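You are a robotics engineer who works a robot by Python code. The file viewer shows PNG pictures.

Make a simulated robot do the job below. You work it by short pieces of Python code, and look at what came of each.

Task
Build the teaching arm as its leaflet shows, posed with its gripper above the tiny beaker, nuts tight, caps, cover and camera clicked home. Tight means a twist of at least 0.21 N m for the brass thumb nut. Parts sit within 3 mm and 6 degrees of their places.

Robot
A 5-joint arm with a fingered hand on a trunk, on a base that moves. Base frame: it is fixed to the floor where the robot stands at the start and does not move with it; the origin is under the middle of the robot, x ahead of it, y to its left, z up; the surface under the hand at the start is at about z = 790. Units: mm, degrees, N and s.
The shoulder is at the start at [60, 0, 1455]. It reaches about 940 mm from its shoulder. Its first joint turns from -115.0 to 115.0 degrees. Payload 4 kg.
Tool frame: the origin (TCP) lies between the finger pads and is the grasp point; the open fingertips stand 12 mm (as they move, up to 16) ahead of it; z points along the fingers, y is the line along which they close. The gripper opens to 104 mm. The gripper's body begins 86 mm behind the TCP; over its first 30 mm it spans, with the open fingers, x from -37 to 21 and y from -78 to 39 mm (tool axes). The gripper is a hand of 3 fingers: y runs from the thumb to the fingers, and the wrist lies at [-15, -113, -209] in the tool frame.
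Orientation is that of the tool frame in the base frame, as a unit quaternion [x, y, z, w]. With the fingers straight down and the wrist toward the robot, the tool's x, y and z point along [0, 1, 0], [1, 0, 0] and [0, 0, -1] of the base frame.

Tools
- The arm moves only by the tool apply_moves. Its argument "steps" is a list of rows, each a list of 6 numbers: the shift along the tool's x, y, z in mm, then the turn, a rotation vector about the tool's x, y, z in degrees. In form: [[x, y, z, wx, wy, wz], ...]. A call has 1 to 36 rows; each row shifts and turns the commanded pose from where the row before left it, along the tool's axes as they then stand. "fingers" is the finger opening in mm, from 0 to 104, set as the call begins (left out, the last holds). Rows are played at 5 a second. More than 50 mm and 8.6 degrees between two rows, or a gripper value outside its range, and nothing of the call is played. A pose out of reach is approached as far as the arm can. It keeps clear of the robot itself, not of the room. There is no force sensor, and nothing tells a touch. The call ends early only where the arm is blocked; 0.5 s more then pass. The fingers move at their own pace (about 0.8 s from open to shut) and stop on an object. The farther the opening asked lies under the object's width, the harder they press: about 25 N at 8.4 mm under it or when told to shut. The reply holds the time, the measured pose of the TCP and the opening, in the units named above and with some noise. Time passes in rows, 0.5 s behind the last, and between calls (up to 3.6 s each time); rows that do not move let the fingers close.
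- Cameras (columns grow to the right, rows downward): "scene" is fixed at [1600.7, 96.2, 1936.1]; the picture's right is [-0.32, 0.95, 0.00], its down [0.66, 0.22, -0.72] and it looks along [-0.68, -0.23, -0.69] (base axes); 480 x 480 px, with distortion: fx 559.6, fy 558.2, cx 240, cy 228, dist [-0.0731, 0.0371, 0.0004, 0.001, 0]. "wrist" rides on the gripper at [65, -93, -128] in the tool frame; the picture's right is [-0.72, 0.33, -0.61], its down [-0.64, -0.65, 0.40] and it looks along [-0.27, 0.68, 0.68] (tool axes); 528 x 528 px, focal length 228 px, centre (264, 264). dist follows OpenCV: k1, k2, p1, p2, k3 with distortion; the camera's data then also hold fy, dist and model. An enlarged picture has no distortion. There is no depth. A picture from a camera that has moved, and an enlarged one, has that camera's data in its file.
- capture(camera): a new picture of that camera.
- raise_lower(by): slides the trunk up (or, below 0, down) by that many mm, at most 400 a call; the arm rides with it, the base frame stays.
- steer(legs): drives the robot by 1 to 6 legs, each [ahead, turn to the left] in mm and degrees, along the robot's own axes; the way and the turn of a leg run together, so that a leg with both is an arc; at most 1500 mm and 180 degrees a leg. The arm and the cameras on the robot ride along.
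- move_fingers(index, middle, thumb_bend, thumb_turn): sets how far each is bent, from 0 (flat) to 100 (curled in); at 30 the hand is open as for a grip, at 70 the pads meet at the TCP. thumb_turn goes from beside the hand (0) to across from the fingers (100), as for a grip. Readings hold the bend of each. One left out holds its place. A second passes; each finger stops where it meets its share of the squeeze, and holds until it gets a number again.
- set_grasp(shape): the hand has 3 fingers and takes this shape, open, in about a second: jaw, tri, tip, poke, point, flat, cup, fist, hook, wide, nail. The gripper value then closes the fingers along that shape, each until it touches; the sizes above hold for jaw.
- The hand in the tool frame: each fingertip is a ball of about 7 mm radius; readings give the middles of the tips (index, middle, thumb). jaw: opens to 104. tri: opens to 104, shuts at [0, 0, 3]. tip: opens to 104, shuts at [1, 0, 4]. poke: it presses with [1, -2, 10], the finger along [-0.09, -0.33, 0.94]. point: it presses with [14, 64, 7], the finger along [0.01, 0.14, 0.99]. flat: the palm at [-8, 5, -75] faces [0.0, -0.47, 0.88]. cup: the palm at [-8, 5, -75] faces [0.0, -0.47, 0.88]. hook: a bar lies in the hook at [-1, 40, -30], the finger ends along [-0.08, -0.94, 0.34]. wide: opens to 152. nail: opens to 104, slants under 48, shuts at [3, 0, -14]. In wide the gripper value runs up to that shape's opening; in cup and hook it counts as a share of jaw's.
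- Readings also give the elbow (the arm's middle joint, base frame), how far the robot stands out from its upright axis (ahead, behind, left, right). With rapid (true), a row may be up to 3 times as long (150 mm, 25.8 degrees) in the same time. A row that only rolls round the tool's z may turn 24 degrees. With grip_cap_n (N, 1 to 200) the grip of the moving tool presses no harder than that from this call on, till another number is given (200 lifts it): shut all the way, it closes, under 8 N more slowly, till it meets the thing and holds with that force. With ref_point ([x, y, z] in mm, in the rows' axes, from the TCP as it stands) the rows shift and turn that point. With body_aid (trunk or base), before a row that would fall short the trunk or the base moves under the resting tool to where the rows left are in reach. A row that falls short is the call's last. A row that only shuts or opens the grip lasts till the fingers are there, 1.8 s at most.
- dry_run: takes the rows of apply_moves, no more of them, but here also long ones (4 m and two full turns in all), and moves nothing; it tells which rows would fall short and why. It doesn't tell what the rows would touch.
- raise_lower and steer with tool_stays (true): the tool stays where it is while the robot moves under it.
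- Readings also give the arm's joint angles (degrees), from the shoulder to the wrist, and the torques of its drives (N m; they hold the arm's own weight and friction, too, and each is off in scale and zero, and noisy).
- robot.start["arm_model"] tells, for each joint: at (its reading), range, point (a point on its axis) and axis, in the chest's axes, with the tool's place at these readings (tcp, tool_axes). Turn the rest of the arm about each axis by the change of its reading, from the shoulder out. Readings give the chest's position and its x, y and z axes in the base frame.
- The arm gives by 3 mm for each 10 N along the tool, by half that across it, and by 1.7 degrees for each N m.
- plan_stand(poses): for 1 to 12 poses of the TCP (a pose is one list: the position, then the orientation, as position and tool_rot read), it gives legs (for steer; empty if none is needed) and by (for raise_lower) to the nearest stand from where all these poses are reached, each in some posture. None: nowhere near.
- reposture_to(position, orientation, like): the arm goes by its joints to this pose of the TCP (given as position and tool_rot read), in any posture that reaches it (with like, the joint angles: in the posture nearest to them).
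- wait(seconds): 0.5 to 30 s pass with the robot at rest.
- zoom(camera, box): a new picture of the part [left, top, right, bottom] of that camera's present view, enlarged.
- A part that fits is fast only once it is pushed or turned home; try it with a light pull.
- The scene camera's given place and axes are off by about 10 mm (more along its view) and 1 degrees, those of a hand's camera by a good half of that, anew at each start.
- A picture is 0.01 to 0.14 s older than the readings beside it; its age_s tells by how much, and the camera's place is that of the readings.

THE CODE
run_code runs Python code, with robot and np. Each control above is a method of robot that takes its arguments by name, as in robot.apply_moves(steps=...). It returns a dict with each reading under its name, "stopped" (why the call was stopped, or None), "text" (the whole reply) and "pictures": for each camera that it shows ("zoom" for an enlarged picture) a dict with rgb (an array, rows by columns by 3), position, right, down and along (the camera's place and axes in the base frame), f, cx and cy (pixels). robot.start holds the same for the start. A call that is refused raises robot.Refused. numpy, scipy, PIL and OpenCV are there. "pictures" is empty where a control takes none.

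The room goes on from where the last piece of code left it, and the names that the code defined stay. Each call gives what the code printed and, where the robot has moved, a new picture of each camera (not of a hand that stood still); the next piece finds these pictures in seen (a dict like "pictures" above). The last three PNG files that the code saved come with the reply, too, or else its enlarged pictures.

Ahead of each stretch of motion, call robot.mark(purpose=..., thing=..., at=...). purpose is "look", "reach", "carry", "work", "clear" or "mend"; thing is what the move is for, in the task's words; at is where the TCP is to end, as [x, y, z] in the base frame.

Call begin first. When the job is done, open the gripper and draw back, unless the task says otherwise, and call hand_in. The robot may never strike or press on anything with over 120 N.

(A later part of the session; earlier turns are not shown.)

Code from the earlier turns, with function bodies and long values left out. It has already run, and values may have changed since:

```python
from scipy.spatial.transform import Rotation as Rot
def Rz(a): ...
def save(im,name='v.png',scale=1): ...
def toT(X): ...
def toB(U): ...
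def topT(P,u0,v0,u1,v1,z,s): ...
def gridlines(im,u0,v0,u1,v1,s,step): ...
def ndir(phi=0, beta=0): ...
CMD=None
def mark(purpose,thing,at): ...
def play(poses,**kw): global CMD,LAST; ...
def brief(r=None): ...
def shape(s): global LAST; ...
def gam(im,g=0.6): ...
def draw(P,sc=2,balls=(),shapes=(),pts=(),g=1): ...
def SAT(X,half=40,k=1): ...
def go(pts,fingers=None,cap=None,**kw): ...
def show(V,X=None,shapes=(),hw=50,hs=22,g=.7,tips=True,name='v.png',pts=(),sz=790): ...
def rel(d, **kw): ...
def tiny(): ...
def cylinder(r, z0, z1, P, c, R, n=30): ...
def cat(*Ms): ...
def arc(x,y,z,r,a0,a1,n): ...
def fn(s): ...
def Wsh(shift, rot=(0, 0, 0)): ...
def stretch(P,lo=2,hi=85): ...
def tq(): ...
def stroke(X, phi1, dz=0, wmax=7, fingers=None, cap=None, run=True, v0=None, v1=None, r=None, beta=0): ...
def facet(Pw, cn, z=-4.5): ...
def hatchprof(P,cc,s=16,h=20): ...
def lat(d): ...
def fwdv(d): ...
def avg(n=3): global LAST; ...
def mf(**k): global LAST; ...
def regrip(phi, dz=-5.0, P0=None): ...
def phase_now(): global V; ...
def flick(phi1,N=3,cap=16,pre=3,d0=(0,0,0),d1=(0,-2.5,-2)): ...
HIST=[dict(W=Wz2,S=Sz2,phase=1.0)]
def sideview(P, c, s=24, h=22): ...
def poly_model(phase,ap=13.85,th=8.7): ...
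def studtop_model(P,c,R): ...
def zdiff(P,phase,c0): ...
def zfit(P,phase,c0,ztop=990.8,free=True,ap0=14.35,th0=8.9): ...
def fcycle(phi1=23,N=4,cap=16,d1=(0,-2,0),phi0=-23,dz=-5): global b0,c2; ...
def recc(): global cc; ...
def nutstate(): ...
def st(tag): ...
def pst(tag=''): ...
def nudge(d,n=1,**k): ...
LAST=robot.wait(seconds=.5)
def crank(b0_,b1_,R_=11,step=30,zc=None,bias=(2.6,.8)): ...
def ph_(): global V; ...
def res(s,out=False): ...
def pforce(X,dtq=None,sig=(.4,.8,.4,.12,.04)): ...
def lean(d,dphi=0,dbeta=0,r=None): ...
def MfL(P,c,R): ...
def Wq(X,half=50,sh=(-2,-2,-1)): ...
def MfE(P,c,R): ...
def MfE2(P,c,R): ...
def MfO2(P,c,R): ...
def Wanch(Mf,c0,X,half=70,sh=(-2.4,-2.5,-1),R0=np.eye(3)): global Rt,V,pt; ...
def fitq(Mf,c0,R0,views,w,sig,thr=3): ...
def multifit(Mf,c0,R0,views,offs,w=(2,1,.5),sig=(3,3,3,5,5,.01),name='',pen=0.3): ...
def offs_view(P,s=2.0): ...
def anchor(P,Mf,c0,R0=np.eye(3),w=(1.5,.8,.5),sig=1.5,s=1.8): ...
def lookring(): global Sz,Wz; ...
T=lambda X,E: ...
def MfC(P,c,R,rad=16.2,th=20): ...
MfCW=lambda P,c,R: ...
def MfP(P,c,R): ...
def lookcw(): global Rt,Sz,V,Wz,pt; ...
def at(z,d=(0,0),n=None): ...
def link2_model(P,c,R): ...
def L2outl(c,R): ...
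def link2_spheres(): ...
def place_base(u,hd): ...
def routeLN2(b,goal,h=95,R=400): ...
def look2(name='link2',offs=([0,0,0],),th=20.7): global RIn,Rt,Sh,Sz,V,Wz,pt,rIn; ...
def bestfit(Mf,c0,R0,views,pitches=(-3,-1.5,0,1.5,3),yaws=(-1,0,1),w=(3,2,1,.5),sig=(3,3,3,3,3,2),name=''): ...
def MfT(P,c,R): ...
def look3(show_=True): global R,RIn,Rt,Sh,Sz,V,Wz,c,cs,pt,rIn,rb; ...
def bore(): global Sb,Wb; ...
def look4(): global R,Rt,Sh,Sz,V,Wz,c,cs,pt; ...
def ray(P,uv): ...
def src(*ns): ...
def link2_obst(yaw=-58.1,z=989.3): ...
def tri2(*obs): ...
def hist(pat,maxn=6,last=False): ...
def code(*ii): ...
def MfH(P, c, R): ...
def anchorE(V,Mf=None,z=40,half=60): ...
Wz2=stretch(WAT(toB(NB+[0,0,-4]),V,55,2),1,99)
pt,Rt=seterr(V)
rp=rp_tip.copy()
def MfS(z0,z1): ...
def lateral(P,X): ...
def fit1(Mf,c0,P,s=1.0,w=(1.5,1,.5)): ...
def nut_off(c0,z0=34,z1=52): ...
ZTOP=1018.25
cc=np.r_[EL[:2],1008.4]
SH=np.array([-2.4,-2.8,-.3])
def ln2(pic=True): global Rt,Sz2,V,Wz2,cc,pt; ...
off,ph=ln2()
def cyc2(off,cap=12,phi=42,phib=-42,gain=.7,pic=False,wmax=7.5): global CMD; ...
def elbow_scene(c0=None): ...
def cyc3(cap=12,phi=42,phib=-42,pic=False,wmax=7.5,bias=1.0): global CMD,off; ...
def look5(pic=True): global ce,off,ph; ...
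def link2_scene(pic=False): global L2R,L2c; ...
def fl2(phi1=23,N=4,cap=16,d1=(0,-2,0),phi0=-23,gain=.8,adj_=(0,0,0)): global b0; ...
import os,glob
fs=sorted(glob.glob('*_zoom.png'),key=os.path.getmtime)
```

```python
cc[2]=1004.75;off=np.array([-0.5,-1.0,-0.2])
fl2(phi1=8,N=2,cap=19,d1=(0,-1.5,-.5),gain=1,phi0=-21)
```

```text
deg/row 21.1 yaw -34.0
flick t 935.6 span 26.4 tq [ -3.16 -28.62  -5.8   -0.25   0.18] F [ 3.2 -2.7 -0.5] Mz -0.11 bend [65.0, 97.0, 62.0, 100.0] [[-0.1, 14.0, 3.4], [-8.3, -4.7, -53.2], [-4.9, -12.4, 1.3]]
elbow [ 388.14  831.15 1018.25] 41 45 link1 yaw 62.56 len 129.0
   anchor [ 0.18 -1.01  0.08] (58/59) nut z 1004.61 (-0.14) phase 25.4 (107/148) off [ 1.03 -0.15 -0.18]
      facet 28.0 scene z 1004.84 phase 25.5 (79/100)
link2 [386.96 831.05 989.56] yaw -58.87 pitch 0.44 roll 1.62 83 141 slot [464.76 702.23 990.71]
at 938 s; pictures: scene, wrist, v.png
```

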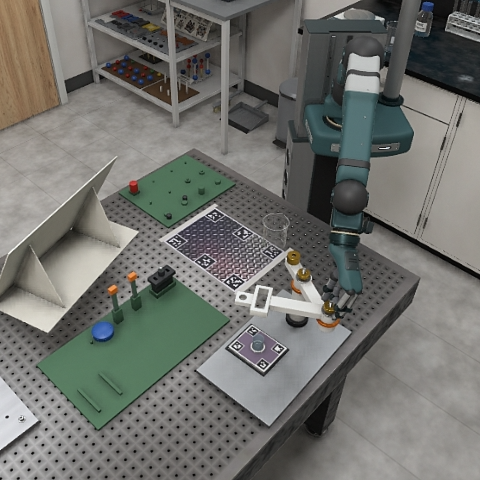

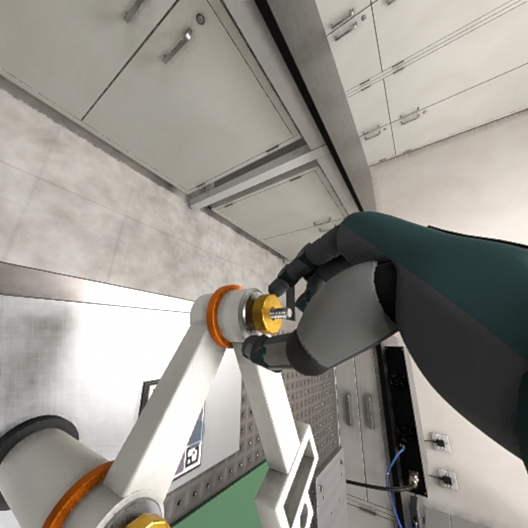

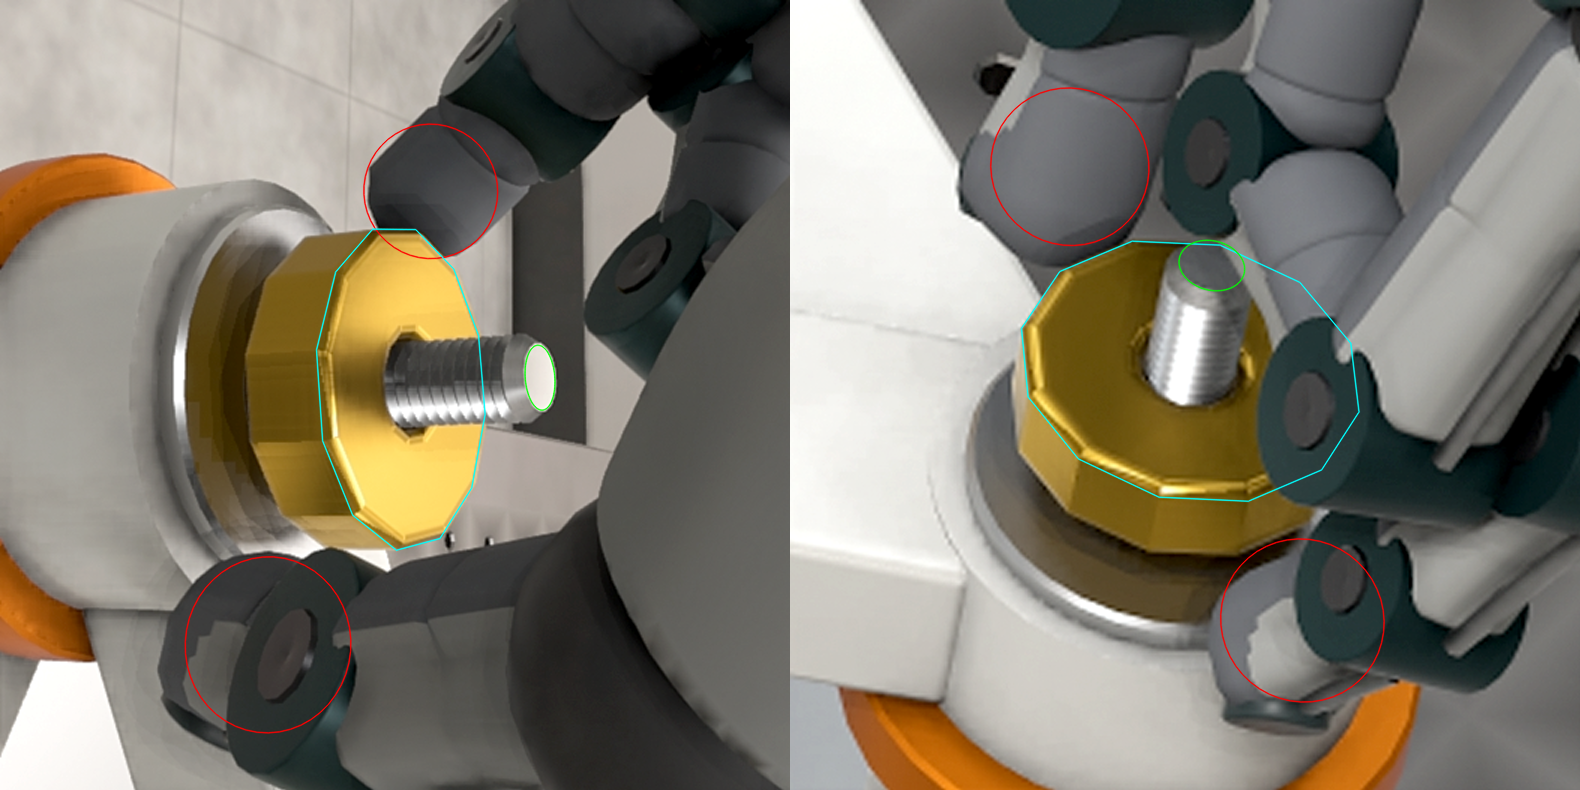

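```python
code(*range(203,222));tiny()
```

```text
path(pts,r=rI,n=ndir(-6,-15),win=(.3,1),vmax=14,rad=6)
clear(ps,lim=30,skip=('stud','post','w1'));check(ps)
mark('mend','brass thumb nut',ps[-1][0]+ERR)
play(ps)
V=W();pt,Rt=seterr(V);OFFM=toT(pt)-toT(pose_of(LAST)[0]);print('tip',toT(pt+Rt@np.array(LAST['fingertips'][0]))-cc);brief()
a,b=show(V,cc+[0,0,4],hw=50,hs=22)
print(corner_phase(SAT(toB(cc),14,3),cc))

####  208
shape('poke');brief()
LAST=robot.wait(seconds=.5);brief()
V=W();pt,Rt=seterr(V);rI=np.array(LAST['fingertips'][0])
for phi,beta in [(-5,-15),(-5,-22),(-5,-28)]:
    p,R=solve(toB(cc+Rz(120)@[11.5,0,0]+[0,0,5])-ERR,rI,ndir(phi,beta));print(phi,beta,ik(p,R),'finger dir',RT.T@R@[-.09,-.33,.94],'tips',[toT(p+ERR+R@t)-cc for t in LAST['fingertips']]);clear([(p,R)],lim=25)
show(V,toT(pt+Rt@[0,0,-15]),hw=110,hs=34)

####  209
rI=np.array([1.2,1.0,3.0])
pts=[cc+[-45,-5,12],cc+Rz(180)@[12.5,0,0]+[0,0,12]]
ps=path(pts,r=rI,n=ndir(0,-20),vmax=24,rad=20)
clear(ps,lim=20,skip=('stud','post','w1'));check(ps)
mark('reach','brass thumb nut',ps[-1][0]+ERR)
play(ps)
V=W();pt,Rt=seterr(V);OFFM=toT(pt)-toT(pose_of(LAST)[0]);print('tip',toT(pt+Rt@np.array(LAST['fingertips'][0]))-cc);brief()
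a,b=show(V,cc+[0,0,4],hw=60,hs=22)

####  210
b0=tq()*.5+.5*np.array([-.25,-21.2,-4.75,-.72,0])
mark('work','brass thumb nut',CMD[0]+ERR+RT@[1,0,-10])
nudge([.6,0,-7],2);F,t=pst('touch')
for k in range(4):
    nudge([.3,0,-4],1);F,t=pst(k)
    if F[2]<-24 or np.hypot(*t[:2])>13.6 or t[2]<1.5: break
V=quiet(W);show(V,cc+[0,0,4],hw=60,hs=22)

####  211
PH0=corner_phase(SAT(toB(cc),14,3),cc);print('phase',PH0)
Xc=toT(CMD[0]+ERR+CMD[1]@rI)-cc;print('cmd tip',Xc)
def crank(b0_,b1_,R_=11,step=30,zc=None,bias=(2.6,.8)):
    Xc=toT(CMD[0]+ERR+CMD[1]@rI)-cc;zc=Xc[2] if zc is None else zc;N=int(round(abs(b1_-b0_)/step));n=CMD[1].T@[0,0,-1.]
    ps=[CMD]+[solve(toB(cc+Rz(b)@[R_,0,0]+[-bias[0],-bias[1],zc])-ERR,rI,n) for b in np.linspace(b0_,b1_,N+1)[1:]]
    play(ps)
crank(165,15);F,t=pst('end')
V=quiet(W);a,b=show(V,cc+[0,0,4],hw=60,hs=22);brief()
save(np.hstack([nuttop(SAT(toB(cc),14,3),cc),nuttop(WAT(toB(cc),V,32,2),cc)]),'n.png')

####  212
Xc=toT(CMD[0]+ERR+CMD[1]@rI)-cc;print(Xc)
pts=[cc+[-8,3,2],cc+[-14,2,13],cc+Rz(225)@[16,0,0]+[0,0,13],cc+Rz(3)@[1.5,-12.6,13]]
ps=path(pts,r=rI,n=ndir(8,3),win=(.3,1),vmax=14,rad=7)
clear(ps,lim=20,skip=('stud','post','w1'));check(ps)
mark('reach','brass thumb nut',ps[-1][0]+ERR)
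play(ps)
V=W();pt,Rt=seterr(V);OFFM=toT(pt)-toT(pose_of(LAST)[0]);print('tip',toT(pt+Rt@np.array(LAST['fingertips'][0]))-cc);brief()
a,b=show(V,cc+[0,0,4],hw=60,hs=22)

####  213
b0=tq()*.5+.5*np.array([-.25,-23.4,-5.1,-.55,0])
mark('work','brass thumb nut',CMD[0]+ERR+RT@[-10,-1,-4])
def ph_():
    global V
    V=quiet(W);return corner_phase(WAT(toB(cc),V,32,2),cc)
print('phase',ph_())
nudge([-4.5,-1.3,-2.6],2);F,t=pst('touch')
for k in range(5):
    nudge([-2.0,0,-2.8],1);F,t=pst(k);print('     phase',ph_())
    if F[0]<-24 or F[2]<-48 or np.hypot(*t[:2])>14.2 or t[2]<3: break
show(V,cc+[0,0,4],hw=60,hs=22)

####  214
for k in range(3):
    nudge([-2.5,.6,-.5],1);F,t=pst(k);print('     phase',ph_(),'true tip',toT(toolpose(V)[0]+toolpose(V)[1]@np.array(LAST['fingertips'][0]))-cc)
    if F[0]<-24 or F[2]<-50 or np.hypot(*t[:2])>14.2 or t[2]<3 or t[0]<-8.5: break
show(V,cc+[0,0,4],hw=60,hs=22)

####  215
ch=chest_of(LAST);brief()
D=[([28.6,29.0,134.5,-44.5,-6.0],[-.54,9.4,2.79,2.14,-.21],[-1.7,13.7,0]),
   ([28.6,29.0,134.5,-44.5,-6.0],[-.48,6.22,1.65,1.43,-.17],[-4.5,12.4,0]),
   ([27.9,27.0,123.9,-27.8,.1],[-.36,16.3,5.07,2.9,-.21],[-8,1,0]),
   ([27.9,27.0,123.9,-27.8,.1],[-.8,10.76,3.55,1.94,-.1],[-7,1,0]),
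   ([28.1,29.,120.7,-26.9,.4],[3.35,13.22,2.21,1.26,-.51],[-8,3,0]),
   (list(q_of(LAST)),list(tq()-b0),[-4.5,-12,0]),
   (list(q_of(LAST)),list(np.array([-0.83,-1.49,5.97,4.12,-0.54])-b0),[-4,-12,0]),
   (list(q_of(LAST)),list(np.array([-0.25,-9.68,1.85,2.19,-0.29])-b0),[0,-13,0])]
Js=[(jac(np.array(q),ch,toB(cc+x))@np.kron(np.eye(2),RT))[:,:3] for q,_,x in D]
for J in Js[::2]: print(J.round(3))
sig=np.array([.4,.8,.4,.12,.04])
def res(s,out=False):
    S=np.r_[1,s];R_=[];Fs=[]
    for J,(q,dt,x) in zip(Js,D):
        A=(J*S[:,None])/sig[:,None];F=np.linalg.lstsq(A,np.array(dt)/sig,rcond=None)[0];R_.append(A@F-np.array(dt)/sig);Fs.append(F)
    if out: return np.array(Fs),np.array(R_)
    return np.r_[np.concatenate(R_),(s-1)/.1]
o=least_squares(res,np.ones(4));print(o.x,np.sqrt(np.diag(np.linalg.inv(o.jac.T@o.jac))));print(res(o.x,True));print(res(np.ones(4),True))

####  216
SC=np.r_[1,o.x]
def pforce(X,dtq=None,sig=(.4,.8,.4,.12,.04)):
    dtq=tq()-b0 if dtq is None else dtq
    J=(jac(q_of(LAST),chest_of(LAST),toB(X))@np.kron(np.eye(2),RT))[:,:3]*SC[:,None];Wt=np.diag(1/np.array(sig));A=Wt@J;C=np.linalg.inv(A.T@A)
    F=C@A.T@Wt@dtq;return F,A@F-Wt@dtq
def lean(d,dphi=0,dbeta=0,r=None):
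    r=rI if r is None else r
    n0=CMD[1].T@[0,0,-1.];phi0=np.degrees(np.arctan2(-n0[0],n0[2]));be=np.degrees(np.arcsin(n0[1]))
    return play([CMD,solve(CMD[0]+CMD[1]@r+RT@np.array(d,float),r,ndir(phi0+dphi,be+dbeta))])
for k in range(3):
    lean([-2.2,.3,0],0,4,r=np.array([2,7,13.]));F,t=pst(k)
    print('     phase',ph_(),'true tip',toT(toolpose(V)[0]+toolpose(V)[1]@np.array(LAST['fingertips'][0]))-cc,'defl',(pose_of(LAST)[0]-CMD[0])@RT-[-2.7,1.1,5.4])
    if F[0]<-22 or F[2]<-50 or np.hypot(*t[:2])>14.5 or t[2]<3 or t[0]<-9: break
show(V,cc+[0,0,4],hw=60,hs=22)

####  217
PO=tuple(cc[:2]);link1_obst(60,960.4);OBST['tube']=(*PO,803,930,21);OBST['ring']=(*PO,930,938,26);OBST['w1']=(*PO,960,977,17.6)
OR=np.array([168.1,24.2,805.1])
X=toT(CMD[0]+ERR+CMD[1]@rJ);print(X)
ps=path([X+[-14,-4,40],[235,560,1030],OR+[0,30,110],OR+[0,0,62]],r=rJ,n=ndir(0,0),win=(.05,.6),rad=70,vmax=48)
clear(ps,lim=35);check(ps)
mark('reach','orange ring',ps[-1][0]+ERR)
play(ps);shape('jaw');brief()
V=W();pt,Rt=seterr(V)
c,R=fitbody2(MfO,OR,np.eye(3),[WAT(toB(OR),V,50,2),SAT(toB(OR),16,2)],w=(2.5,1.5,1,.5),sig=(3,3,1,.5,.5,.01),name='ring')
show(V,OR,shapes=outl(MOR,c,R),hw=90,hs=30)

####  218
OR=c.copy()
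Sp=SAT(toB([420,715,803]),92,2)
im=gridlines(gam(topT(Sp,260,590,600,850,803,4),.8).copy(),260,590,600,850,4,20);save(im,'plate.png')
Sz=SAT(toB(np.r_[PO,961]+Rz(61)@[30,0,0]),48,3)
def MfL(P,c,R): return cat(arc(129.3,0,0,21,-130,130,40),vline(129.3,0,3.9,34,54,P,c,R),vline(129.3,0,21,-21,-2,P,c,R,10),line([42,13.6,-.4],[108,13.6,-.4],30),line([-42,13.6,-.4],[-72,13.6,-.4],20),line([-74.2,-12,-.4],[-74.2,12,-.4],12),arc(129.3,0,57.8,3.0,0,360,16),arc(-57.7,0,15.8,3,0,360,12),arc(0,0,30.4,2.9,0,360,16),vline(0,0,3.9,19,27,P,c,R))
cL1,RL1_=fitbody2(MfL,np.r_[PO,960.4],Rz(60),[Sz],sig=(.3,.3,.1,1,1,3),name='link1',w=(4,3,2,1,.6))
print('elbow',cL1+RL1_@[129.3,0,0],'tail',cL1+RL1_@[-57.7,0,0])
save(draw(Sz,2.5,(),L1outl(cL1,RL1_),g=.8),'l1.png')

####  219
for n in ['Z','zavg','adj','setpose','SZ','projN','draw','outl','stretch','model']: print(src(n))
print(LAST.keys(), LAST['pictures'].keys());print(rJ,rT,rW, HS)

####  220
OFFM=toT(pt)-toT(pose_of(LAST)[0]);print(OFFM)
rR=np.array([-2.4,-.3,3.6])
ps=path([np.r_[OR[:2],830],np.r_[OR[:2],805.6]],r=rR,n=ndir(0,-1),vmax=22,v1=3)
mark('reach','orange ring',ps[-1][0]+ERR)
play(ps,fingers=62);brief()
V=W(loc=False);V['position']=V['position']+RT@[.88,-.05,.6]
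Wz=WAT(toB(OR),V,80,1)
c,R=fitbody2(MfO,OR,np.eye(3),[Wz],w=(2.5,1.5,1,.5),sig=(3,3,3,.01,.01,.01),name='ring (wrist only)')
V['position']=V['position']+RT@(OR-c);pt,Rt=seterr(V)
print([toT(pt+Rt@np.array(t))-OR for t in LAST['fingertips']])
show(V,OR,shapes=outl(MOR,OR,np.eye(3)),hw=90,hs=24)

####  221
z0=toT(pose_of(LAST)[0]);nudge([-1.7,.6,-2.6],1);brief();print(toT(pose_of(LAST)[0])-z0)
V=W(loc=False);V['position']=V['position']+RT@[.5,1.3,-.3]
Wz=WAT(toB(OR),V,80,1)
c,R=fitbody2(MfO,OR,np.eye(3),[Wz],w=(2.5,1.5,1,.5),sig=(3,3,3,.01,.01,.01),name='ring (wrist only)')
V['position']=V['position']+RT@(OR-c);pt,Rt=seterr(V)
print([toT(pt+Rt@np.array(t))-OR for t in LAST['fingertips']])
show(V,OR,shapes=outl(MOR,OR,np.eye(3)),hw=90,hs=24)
at 938 s; pictures: none.png
```

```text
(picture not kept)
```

```python
X=toT(CMD[0]+CMD[1]@rp)+np.array([.3,-.15,-.2])   # commanded place of (nut centre, top-5)
mark('work','brass thumb nut',toB(cc+[0,0,1]))
go([X+[0,0,27]],r=rp,err=False,n=ndir(-18))
shape('jaw')
rp=np.array([-2.4,-0.5,3.6])
go([X+[0,0,15],X+[0,0,1.6]],r=rp,err=False,n=ndir(-18),vmax=12,rad=8,fingers=38);brief()
def ln3():
    global off,ph
    off,ph=ln2(False);tp=[pt+Rt@np.array(t) for t in LAST['fingertips']];B=[(t,7) for t in tp]
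    Sz2=stretch(SAT(toB(cc+[0,0,-4]),18,2),1,99);print('tips',[toT(t)-cc for t in tp])
    S=[('x',toB(cc+np.array([Rz(ph+30*k)@[14.5/np.cos(np.radians(15)),0,-.5] for k in range(12)]))),('c',[*cc[:2],ZTOP,2.85])]
    save(np.hstack([draw(Wz2,1.5,B,S,g=.8)[:790,:790],draw(Sz2,1.65,B,S,g=.8)[:790,:790]]))
ln3()
```

```text
t 942 T [ 387.09  836.31 1003.6 ] gap 43.7 q [ 14.   44.4  78.4  16.6 -28.2] yawT 55.0 tips [[5.2, 29.0, 4.0], [-11.3, 28.8, 3.9], [0.3, -28.8, 3.1]] bend [53.0, 54.0, 52.0, 100.0]
   meas-cmd (T) [-0.04  1.97  5.05] rot [ 0.28  0.15 -0.01] tq [ -0.16 -30.42  -6.08  -0.61  -0.01]
   anchor [ 0.45 -0.6   0.7 ] (60/60) nut z 1004.82 (+0.21) phase 25.1 (83/137) off [-0.18  0.22 -0.49]
tips [array([11.28, 28.03, -7.18]), array([24.  , 18.86, -2.02]), array([-18.28, -21.84,  -4.91])]
at 942 s; pictures: scene, wrist, v.png
```

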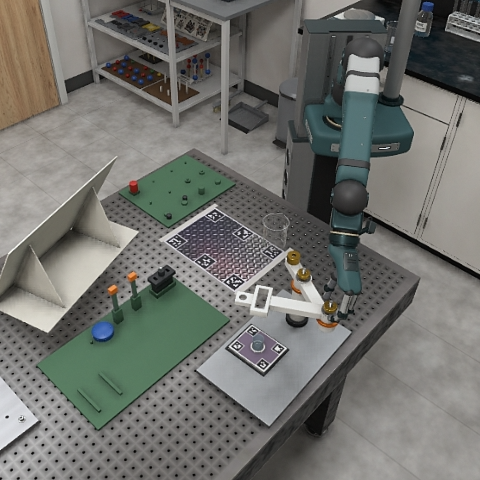

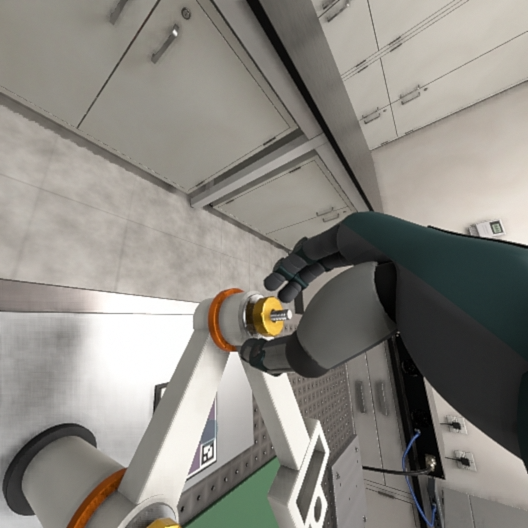

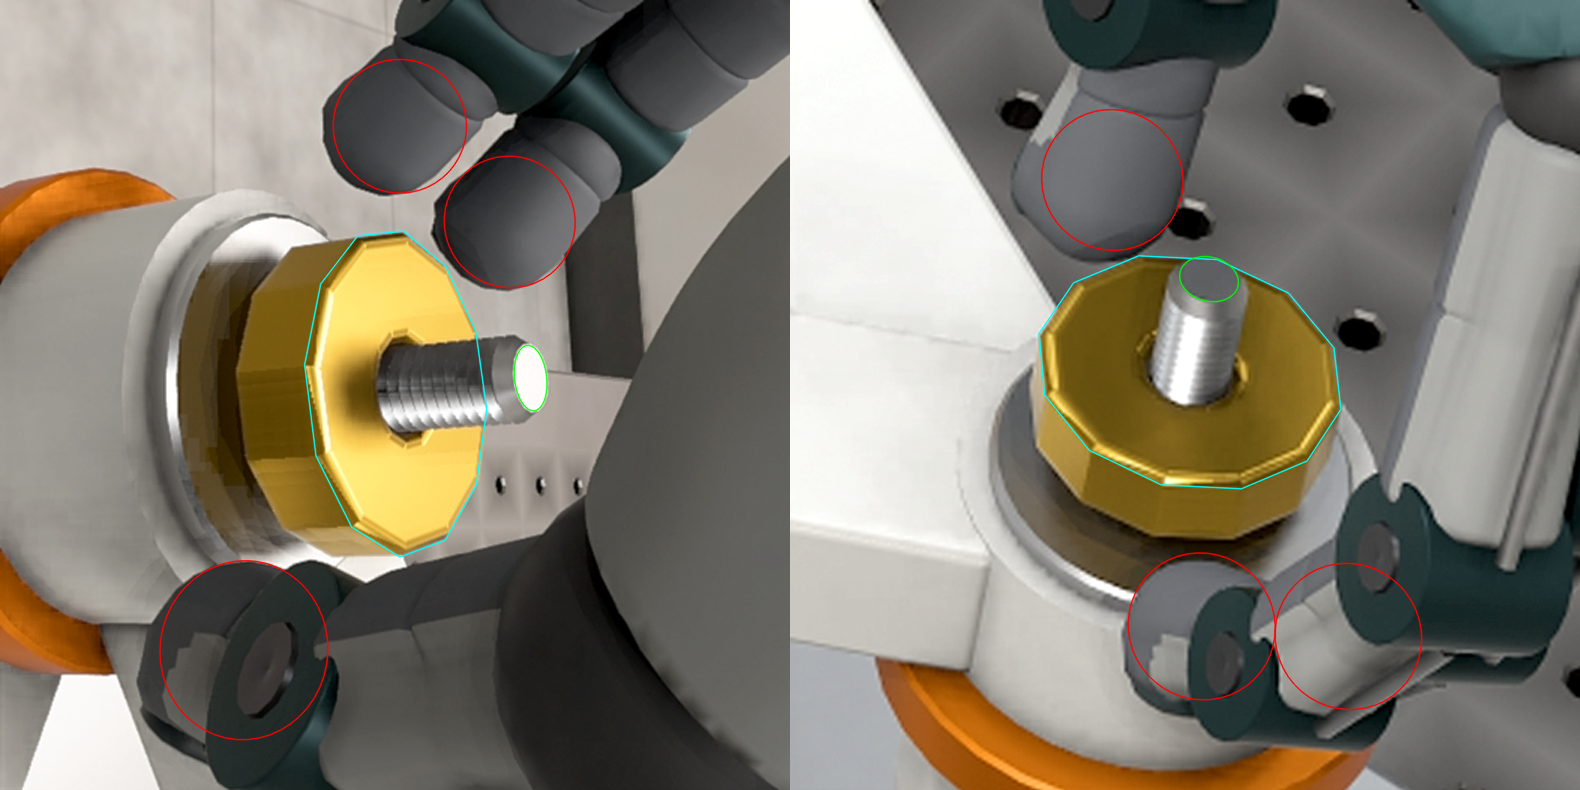

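```python
b0=tq().copy();d=np.array([-.2,.2,.6]);X0=toT(CMD[0]+CMD[1]@rp)+d
flick(17,3,22,pre=3,d0=d,d1=(0,-1.5,0));st('flick')
V=Wsh(SH);a,b=show(V,cc,hw=60,hs=20,name='b.png')
ps=stroke(X0,-18,wmax=8.2,run=False,v0=22,v1=22);play([CMD]+ps,fingers=38)
ce,Pe=elbow_scene();cc[:2]=ce[:2];cc[2]=1004.7;ln3()
R_=[zfit(Pe,p0,cc,free=False,ap0=14.5,th0=8.6,ztop=ZTOP) for p0 in range(0,30,3)];print(max(R_,key=lambda r:r[1]),facet(Pe,cc));link2_scene()
```

```text
deg/row 19.4 yaw -46.4
flick t 944.2 span 28.2 tq [  0.31 -22.67  -3.71   0.13  -0.07] F [-2.1  3.   9.3] Mz -0.08 bend [67.0, 66.0, 63.0, 100.0] [[9.0, 12.7, 2.9], [-11.7, 12.0, 3.3], [-2.3, -15.5, 2.0]]
elbow [ 388.41  831.27 1018.25] 48 50 link1 yaw 62.48 len 129.2
   anchor [ 0.04 -0.42 -0.  ] (58/58) nut z 1004.51 (-0.19) phase 21.7 (104/143) off [ 1.9   0.22 -3.69]
tips [array([ 6.63, 26.31, -4.01]), array([20.08, 16.86,  1.71]), array([-19.41, -20.54,  -2.55])]
(array([1004.58,   22.52,   14.5 ,    8.6 ,   -0.15]), 68, 129) 20.296492521367867
link2 [388.36 830.22 989.09] yaw -60.14 pitch -4.25 roll 2.17 40 88 slot [463.09 700.06 977.93]
at 947 s; pictures: scene, wrist, b.png, v.png
```

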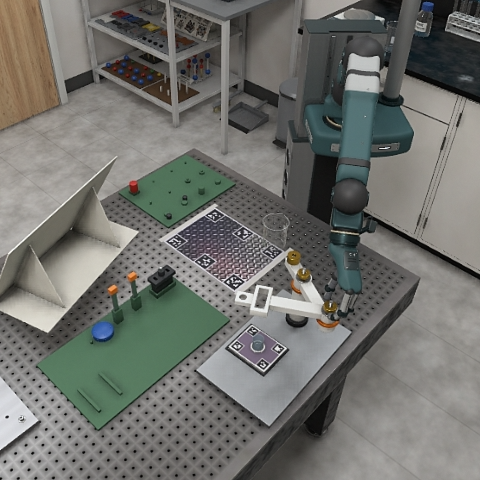

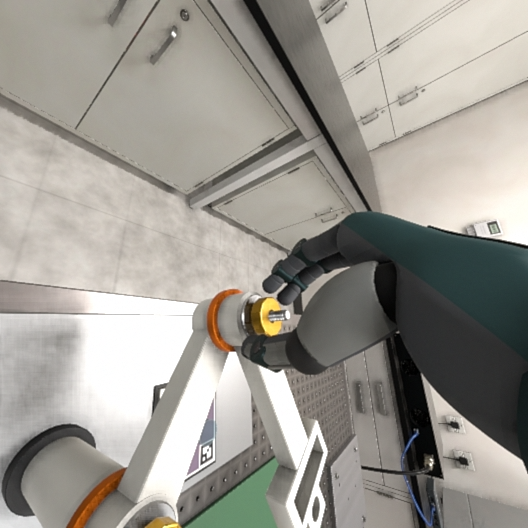

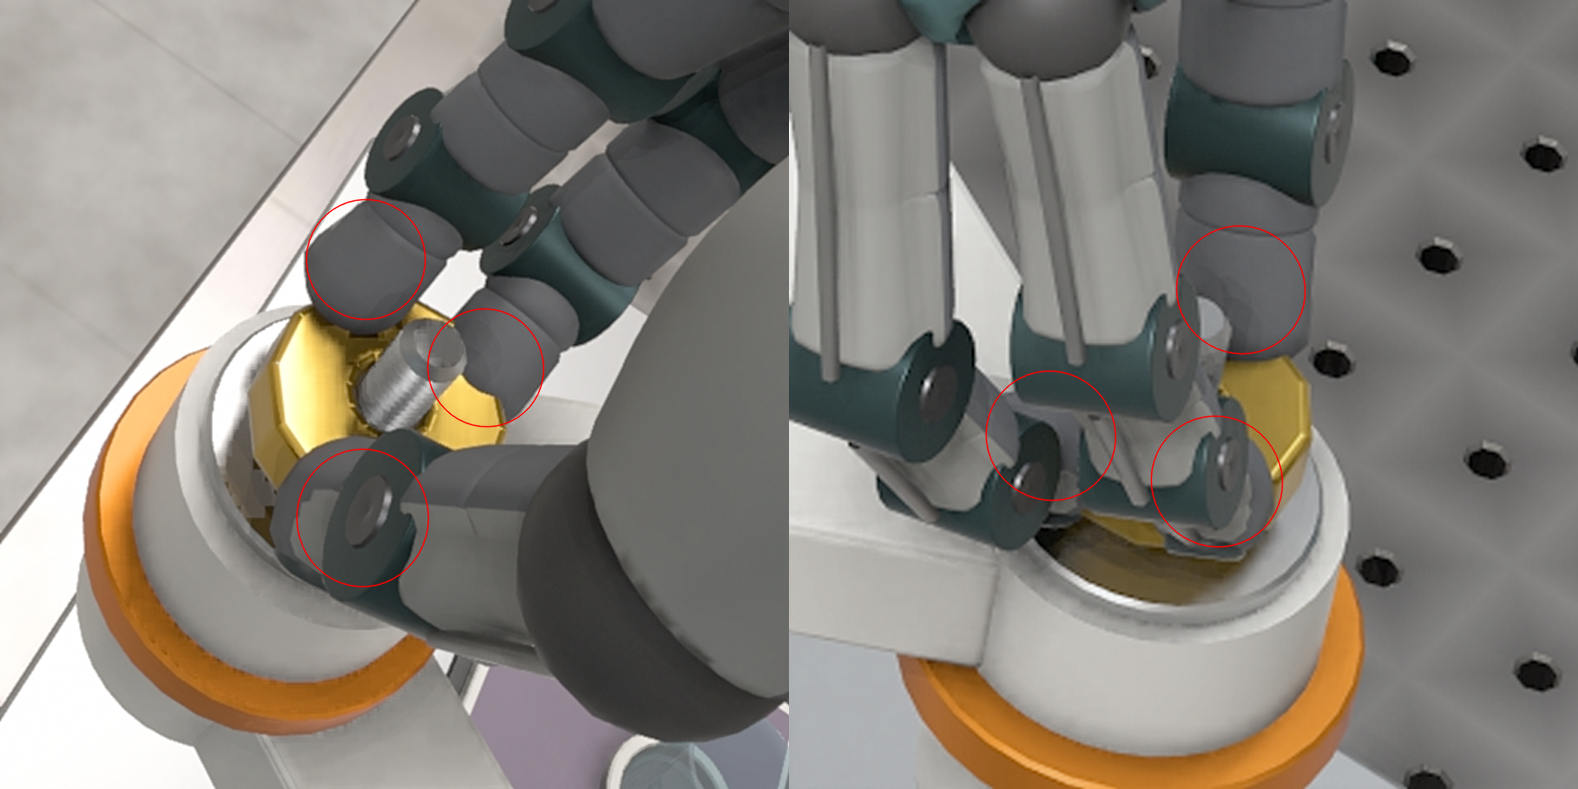

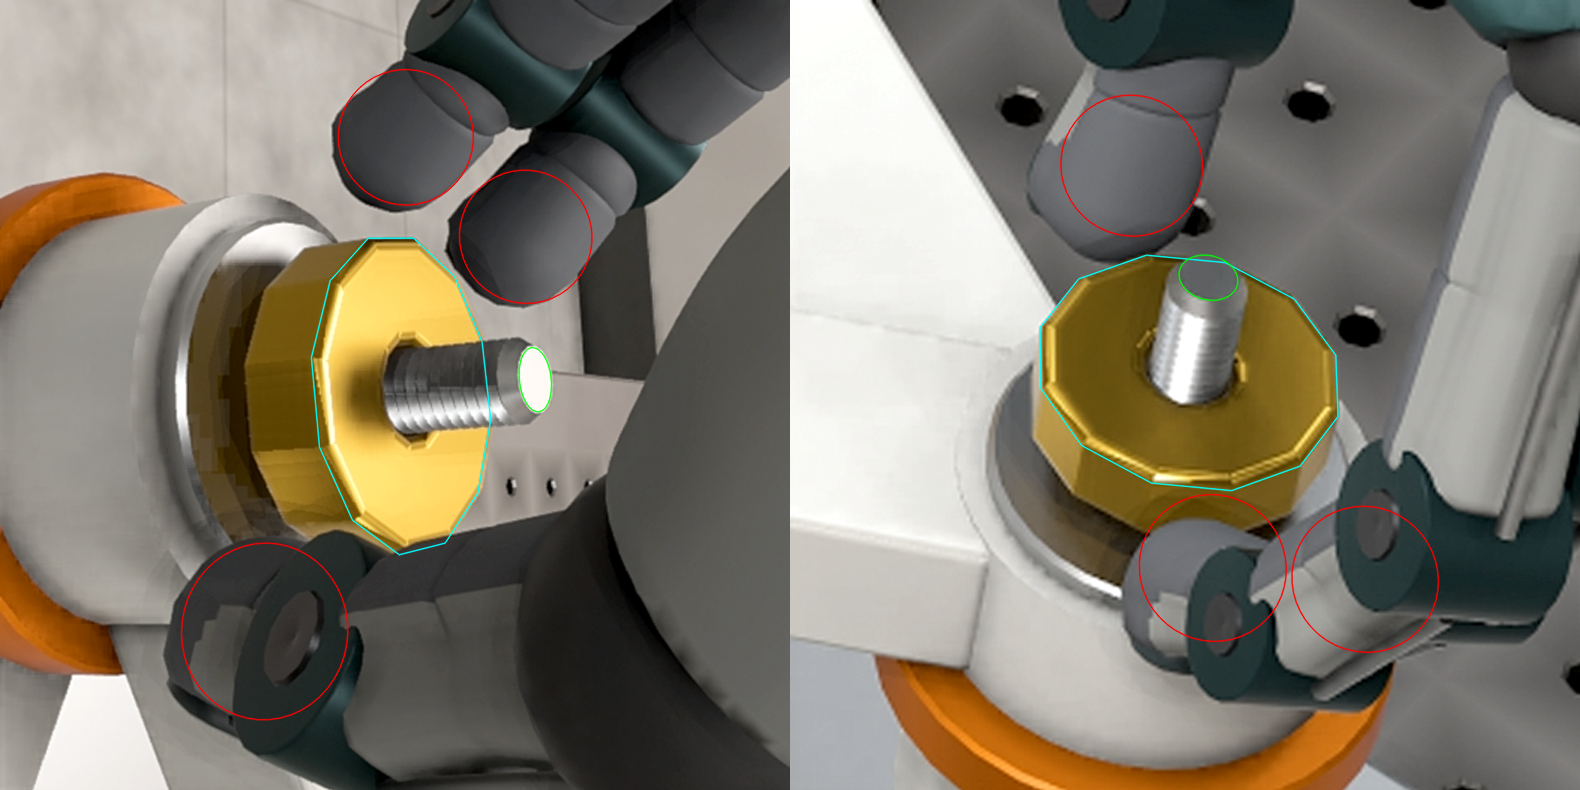

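```python
rel([1.0,.2,-4.4],r=rp,vmax=4,v0=3,v1=3);ln3()
```

```text
anchor [ 0.52 -0.04  0.94] (60/60) nut z 1004.73 (+0.22) phase 21.6 (110/149) off [-0.16  0.43  3.17]
tips [array([  8.73,  26.08, -10.84]), array([22.17, 16.59, -5.14]), array([-17.39, -20.72,  -9.42])]
at 948 s; pictures: scene, wrist, v.png
```

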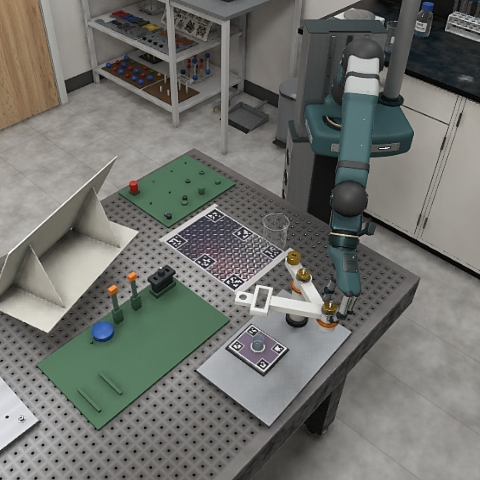

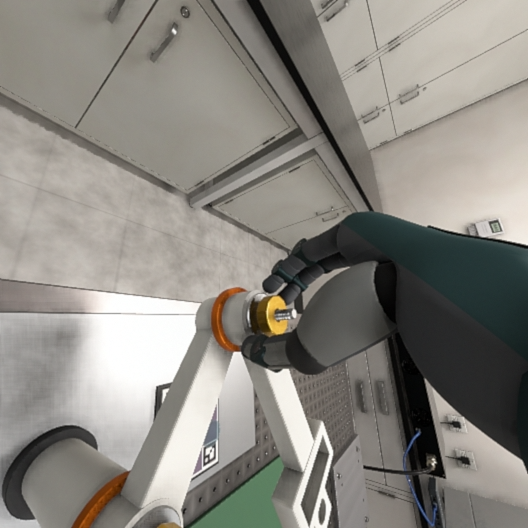

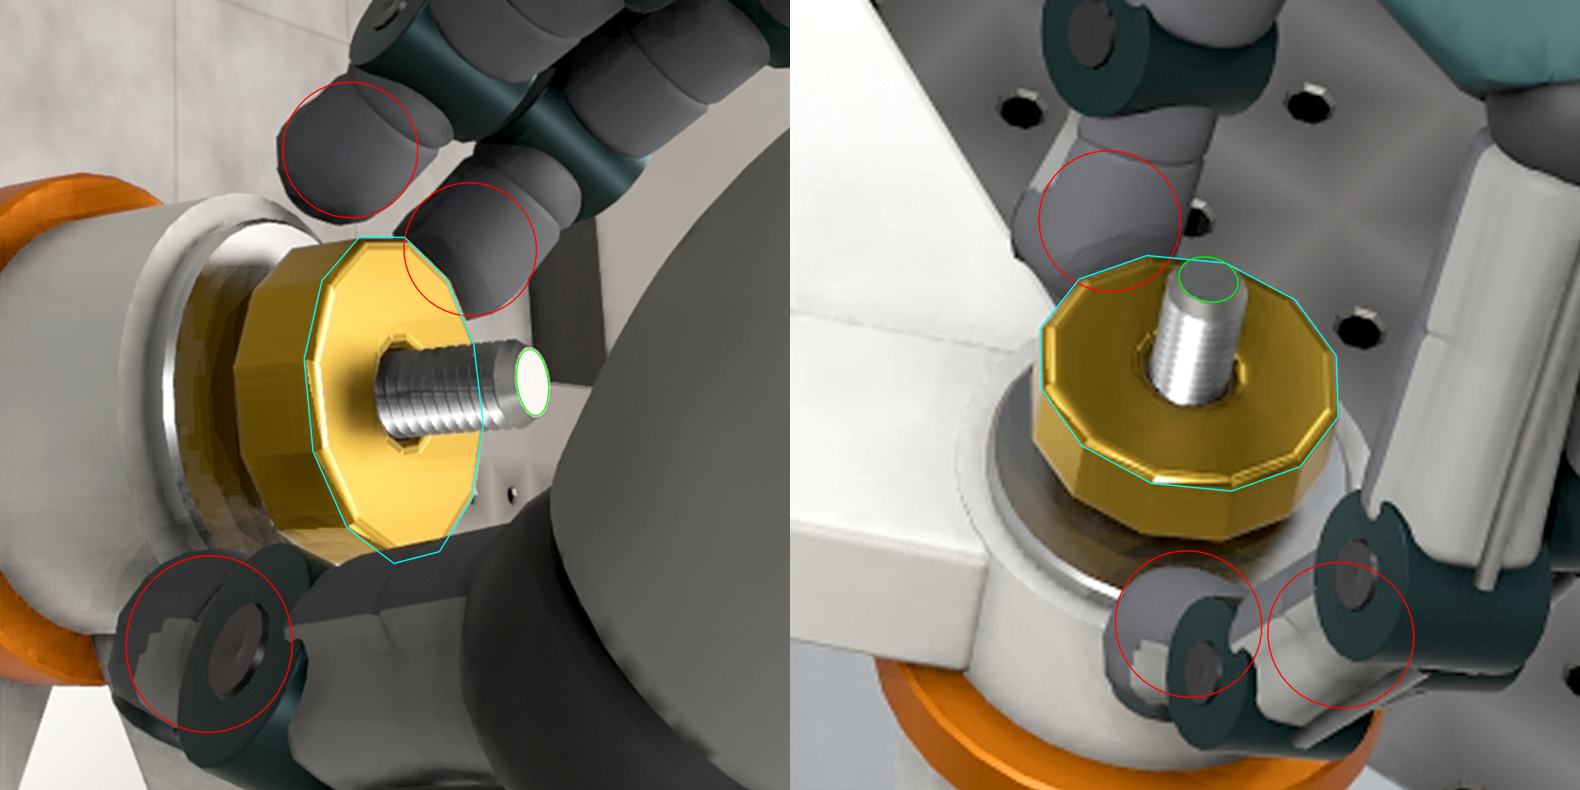

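```python
b0=tq().copy();d=np.array([-.4,.3,1.2]);X0=toT(CMD[0]+CMD[1]@rp)+d
flick(16,3,22,pre=3,d0=d,d1=(0,-1.0,-1.0));st('flick')
V=Wsh(SH);a,b=show(V,cc,hw=60,hs=20,name='b.png')
ps=stroke(X0,-18,wmax=8.2,run=False,v0=22,v1=22);play([CMD]+ps,fingers=38)
ce,Pe=elbow_scene();cc[:2]=ce[:2];cc[2]=1004.7;ln3()
R_=[zfit(Pe,p0,cc,free=False,ap0=14.5,th0=8.6,ztop=ZTOP) for p0 in range(0,30,3)];print(max(R_,key=lambda r:r[1]),facet(Pe,cc))
```

```text
deg/row 18.9 yaw -45.2
flick t 949.8 span -0.4 tq [ 11.59 -11.17   2.11   3.32  -1.47] F [-23.7   0.1  11.2] Mz 0.65 bend [72.0, 58.0, 78.0, 100.0] [[6.7, 0.5, 0.4], [-11.7, 21.5, 5.8], [0.0, 0.9, -2.7]]
elbow [ 390.98  831.09 1018.25] 22 28 link1 yaw 61.45 len 130.3
   anchor [ 0.04 -2.5  -0.34] (28/33) nut z 1005.13 (+0.43) phase 5.8 (28/60) off [1.71 2.57 1.53]
tips [array([  6.83,  24.06, -10.11]), array([20.28, 13.77, -3.92]), array([-19.54, -22.92,  -6.99])]
(array([1005.06,   17.41,   14.5 ,    8.6 ,    0.12]), 36, 50) 16.13469779820322
at 956 s; pictures: scene, wrist, b.png, v.png
```

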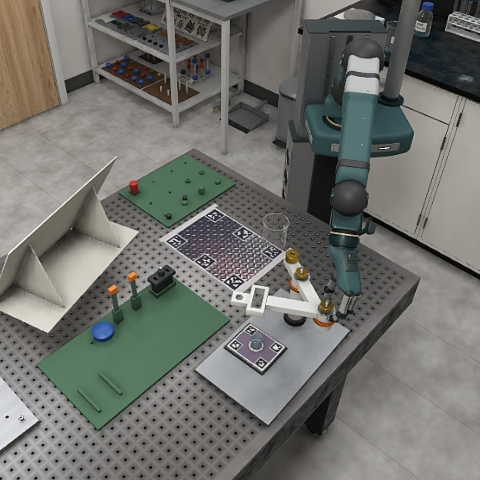

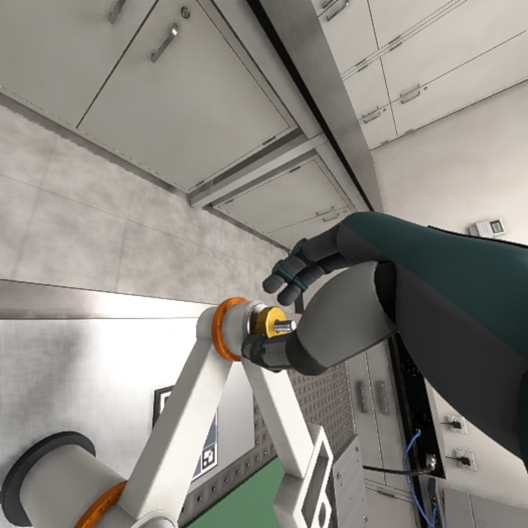

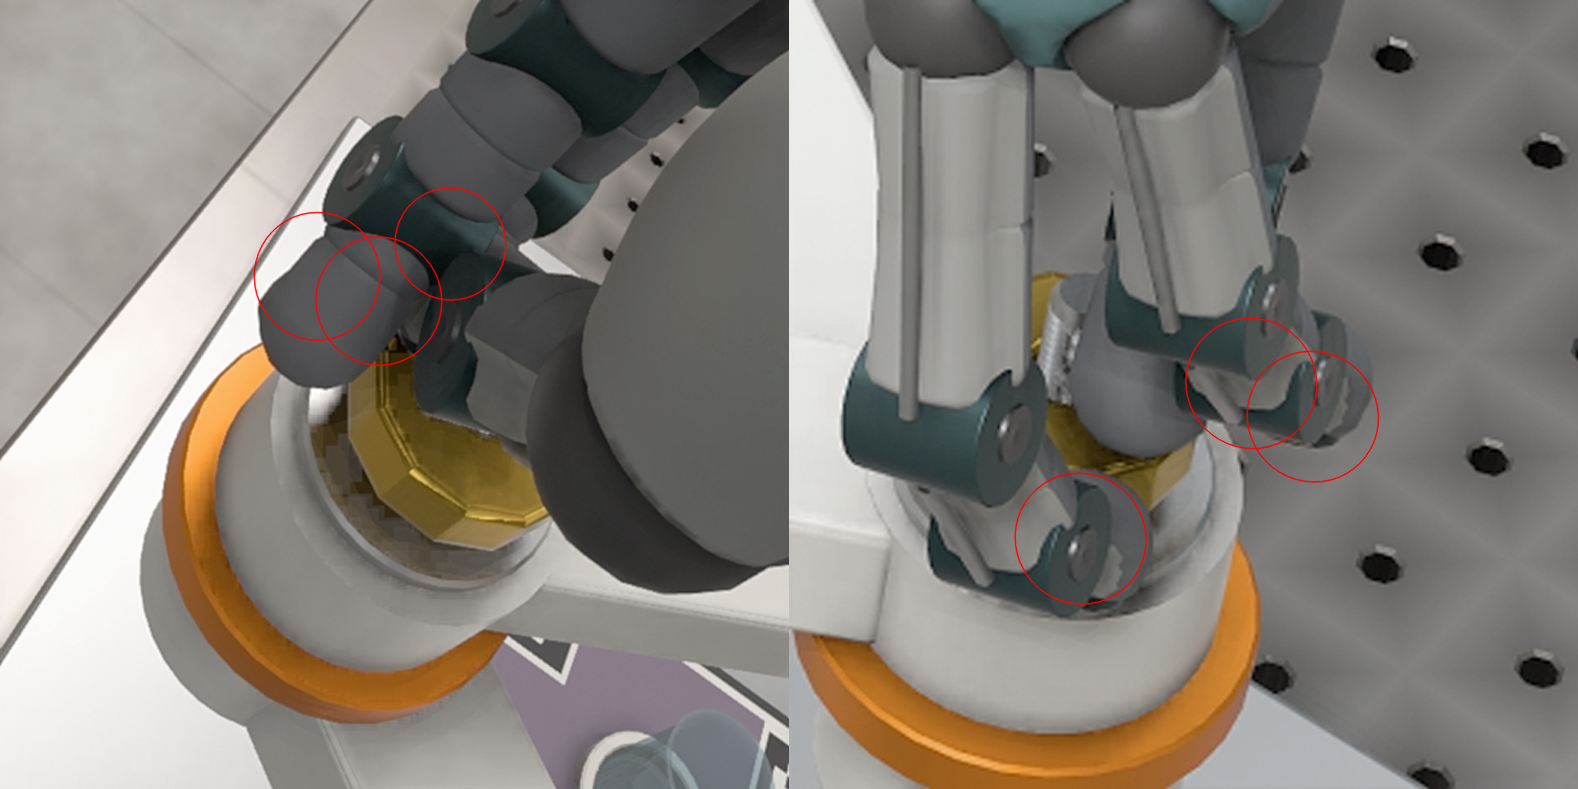

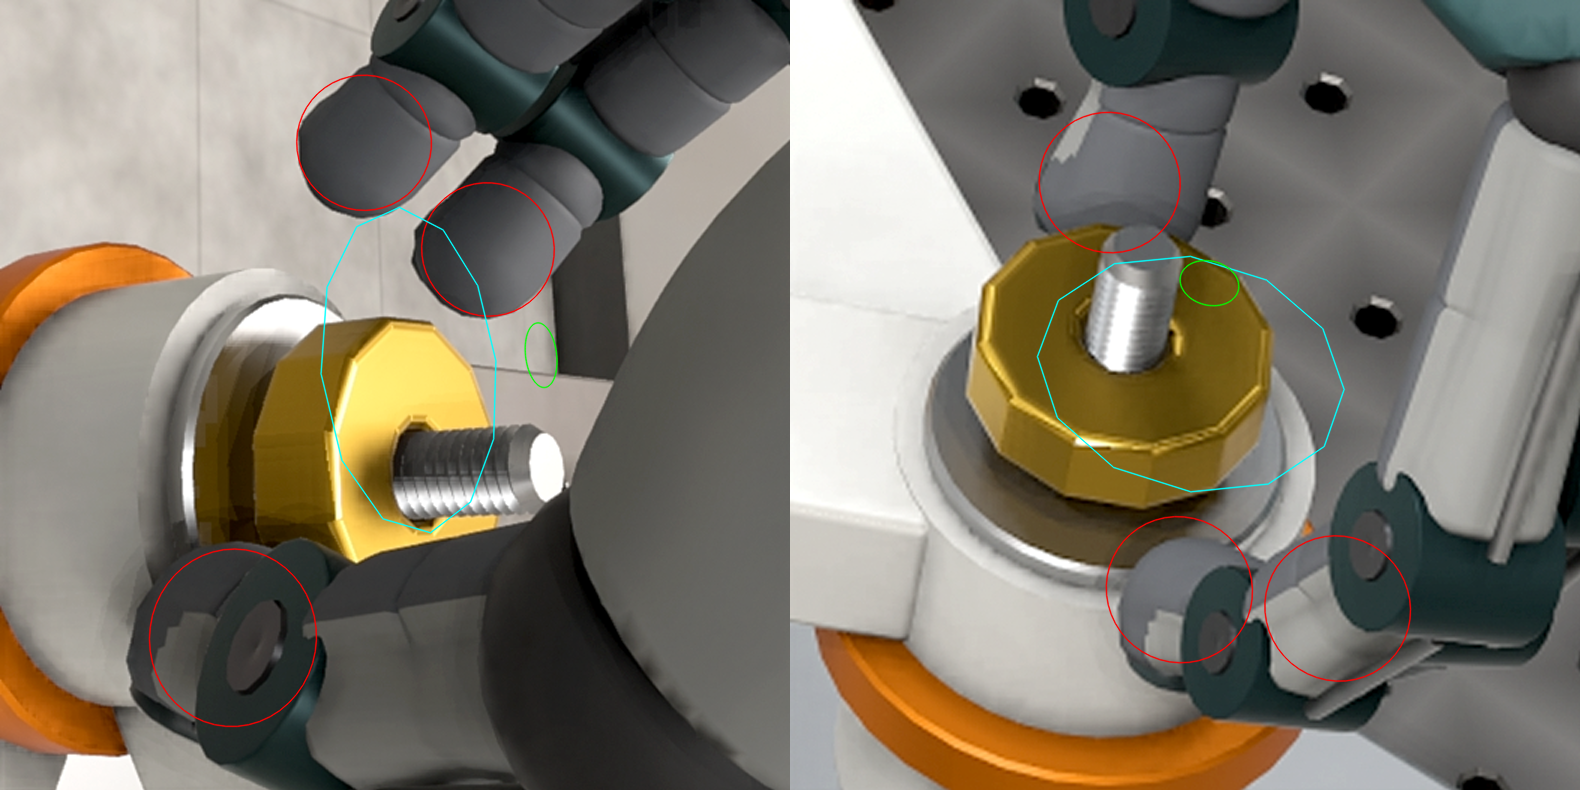

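```python
def studtop_scene(c0,ztop,rng=8):
    P=stretch(SAT(toB([*c0,ztop-8]),14,2),1,99)
    def Mf(P,c,R): return cat(arc(0,0,0,2.85,0,355,40),cylinder(3.9,-8,-1.8,P,c,R,10))
    Rs=[fitq(Mf,np.r_[c0,ztop]+[a,b,0],np.eye(3),[P],(1.0,.7,.4),(2,2,.001,.001,.001,.001)) for a in np.arange(-rng,rng+.1,1.5) for b in np.arange(-rng,rng+.1,1.5)]
    Rs=[r for r in Rs if np.degrees(Rot.from_matrix(r[1]).magnitude())<2]
    c,R,n,m=max(Rs,key=lambda r:r[2]);o=toT(P['position']);c=o+(c-o)*(ztop-o[2])/(c[2]-o[2]);print(c,n,m);return c,P
ce,Pe=studtop_scene([388.5,823],ZTOP,4.5);cp,Pp=studtop_scene([329,711],990.8,4.5)
print('link1 yaw',np.degrees(np.arctan2(*(ce-cp)[1::-1])),np.linalg.norm((ce-cp)[:2]))
Sp=SAT(toB([420,715,803]),100,2)
im=gridlines(gam(topT(Sp,260,570,620,860,803,3.5),.8).copy(),260,570,620,860,3.5,20);save(im,'plate.png')
save(np.hstack([draw(Pe,1.65,(),[('c',[*ce,2.85])],g=.8)[:790,:790],draw(Pp,1.65,(),[('c',[*cp,2.85])],g=.8)[:790,:790]]))
hist(r'plate',3,last=True)
```

```text
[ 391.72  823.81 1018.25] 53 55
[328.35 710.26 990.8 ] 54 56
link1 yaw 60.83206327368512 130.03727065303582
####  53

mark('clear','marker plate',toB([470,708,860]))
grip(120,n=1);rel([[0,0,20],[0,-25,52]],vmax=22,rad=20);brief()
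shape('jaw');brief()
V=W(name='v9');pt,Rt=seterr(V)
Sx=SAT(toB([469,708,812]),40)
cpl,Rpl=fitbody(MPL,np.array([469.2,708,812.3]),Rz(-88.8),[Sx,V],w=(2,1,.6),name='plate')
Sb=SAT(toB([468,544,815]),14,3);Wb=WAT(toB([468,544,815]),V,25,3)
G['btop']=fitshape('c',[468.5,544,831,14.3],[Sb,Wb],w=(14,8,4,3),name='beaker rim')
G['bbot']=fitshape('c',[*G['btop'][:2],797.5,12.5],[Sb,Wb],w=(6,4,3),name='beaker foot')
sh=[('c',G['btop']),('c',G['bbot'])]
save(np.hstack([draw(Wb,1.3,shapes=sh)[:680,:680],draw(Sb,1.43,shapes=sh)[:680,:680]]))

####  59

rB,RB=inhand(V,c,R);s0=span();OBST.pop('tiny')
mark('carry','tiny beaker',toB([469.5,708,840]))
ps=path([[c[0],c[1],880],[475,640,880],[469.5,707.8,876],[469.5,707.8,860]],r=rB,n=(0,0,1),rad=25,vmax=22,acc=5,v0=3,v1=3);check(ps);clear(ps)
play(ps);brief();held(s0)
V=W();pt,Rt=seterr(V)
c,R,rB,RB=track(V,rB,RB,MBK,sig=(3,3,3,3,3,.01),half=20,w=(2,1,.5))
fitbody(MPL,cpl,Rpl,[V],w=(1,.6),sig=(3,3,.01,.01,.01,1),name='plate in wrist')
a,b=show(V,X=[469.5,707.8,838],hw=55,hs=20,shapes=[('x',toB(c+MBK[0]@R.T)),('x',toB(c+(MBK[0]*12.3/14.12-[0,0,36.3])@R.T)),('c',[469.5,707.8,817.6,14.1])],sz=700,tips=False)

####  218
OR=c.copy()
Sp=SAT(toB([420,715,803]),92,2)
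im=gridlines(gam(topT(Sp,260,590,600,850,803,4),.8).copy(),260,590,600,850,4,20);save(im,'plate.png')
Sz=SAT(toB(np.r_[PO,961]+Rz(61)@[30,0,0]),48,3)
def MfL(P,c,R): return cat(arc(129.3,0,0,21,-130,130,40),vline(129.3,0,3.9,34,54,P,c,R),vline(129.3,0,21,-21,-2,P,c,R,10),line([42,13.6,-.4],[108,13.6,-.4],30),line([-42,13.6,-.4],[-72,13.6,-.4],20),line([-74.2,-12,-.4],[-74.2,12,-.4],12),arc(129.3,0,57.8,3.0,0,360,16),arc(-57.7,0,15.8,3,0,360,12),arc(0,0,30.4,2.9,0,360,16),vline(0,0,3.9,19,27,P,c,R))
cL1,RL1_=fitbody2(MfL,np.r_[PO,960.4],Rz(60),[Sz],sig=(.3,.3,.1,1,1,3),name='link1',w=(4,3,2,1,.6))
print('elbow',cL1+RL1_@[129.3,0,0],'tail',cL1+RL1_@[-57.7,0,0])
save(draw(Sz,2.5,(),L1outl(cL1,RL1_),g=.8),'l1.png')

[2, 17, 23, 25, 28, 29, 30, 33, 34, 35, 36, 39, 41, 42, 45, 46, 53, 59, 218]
at 956 s; pictures: plate.png, v.png
```

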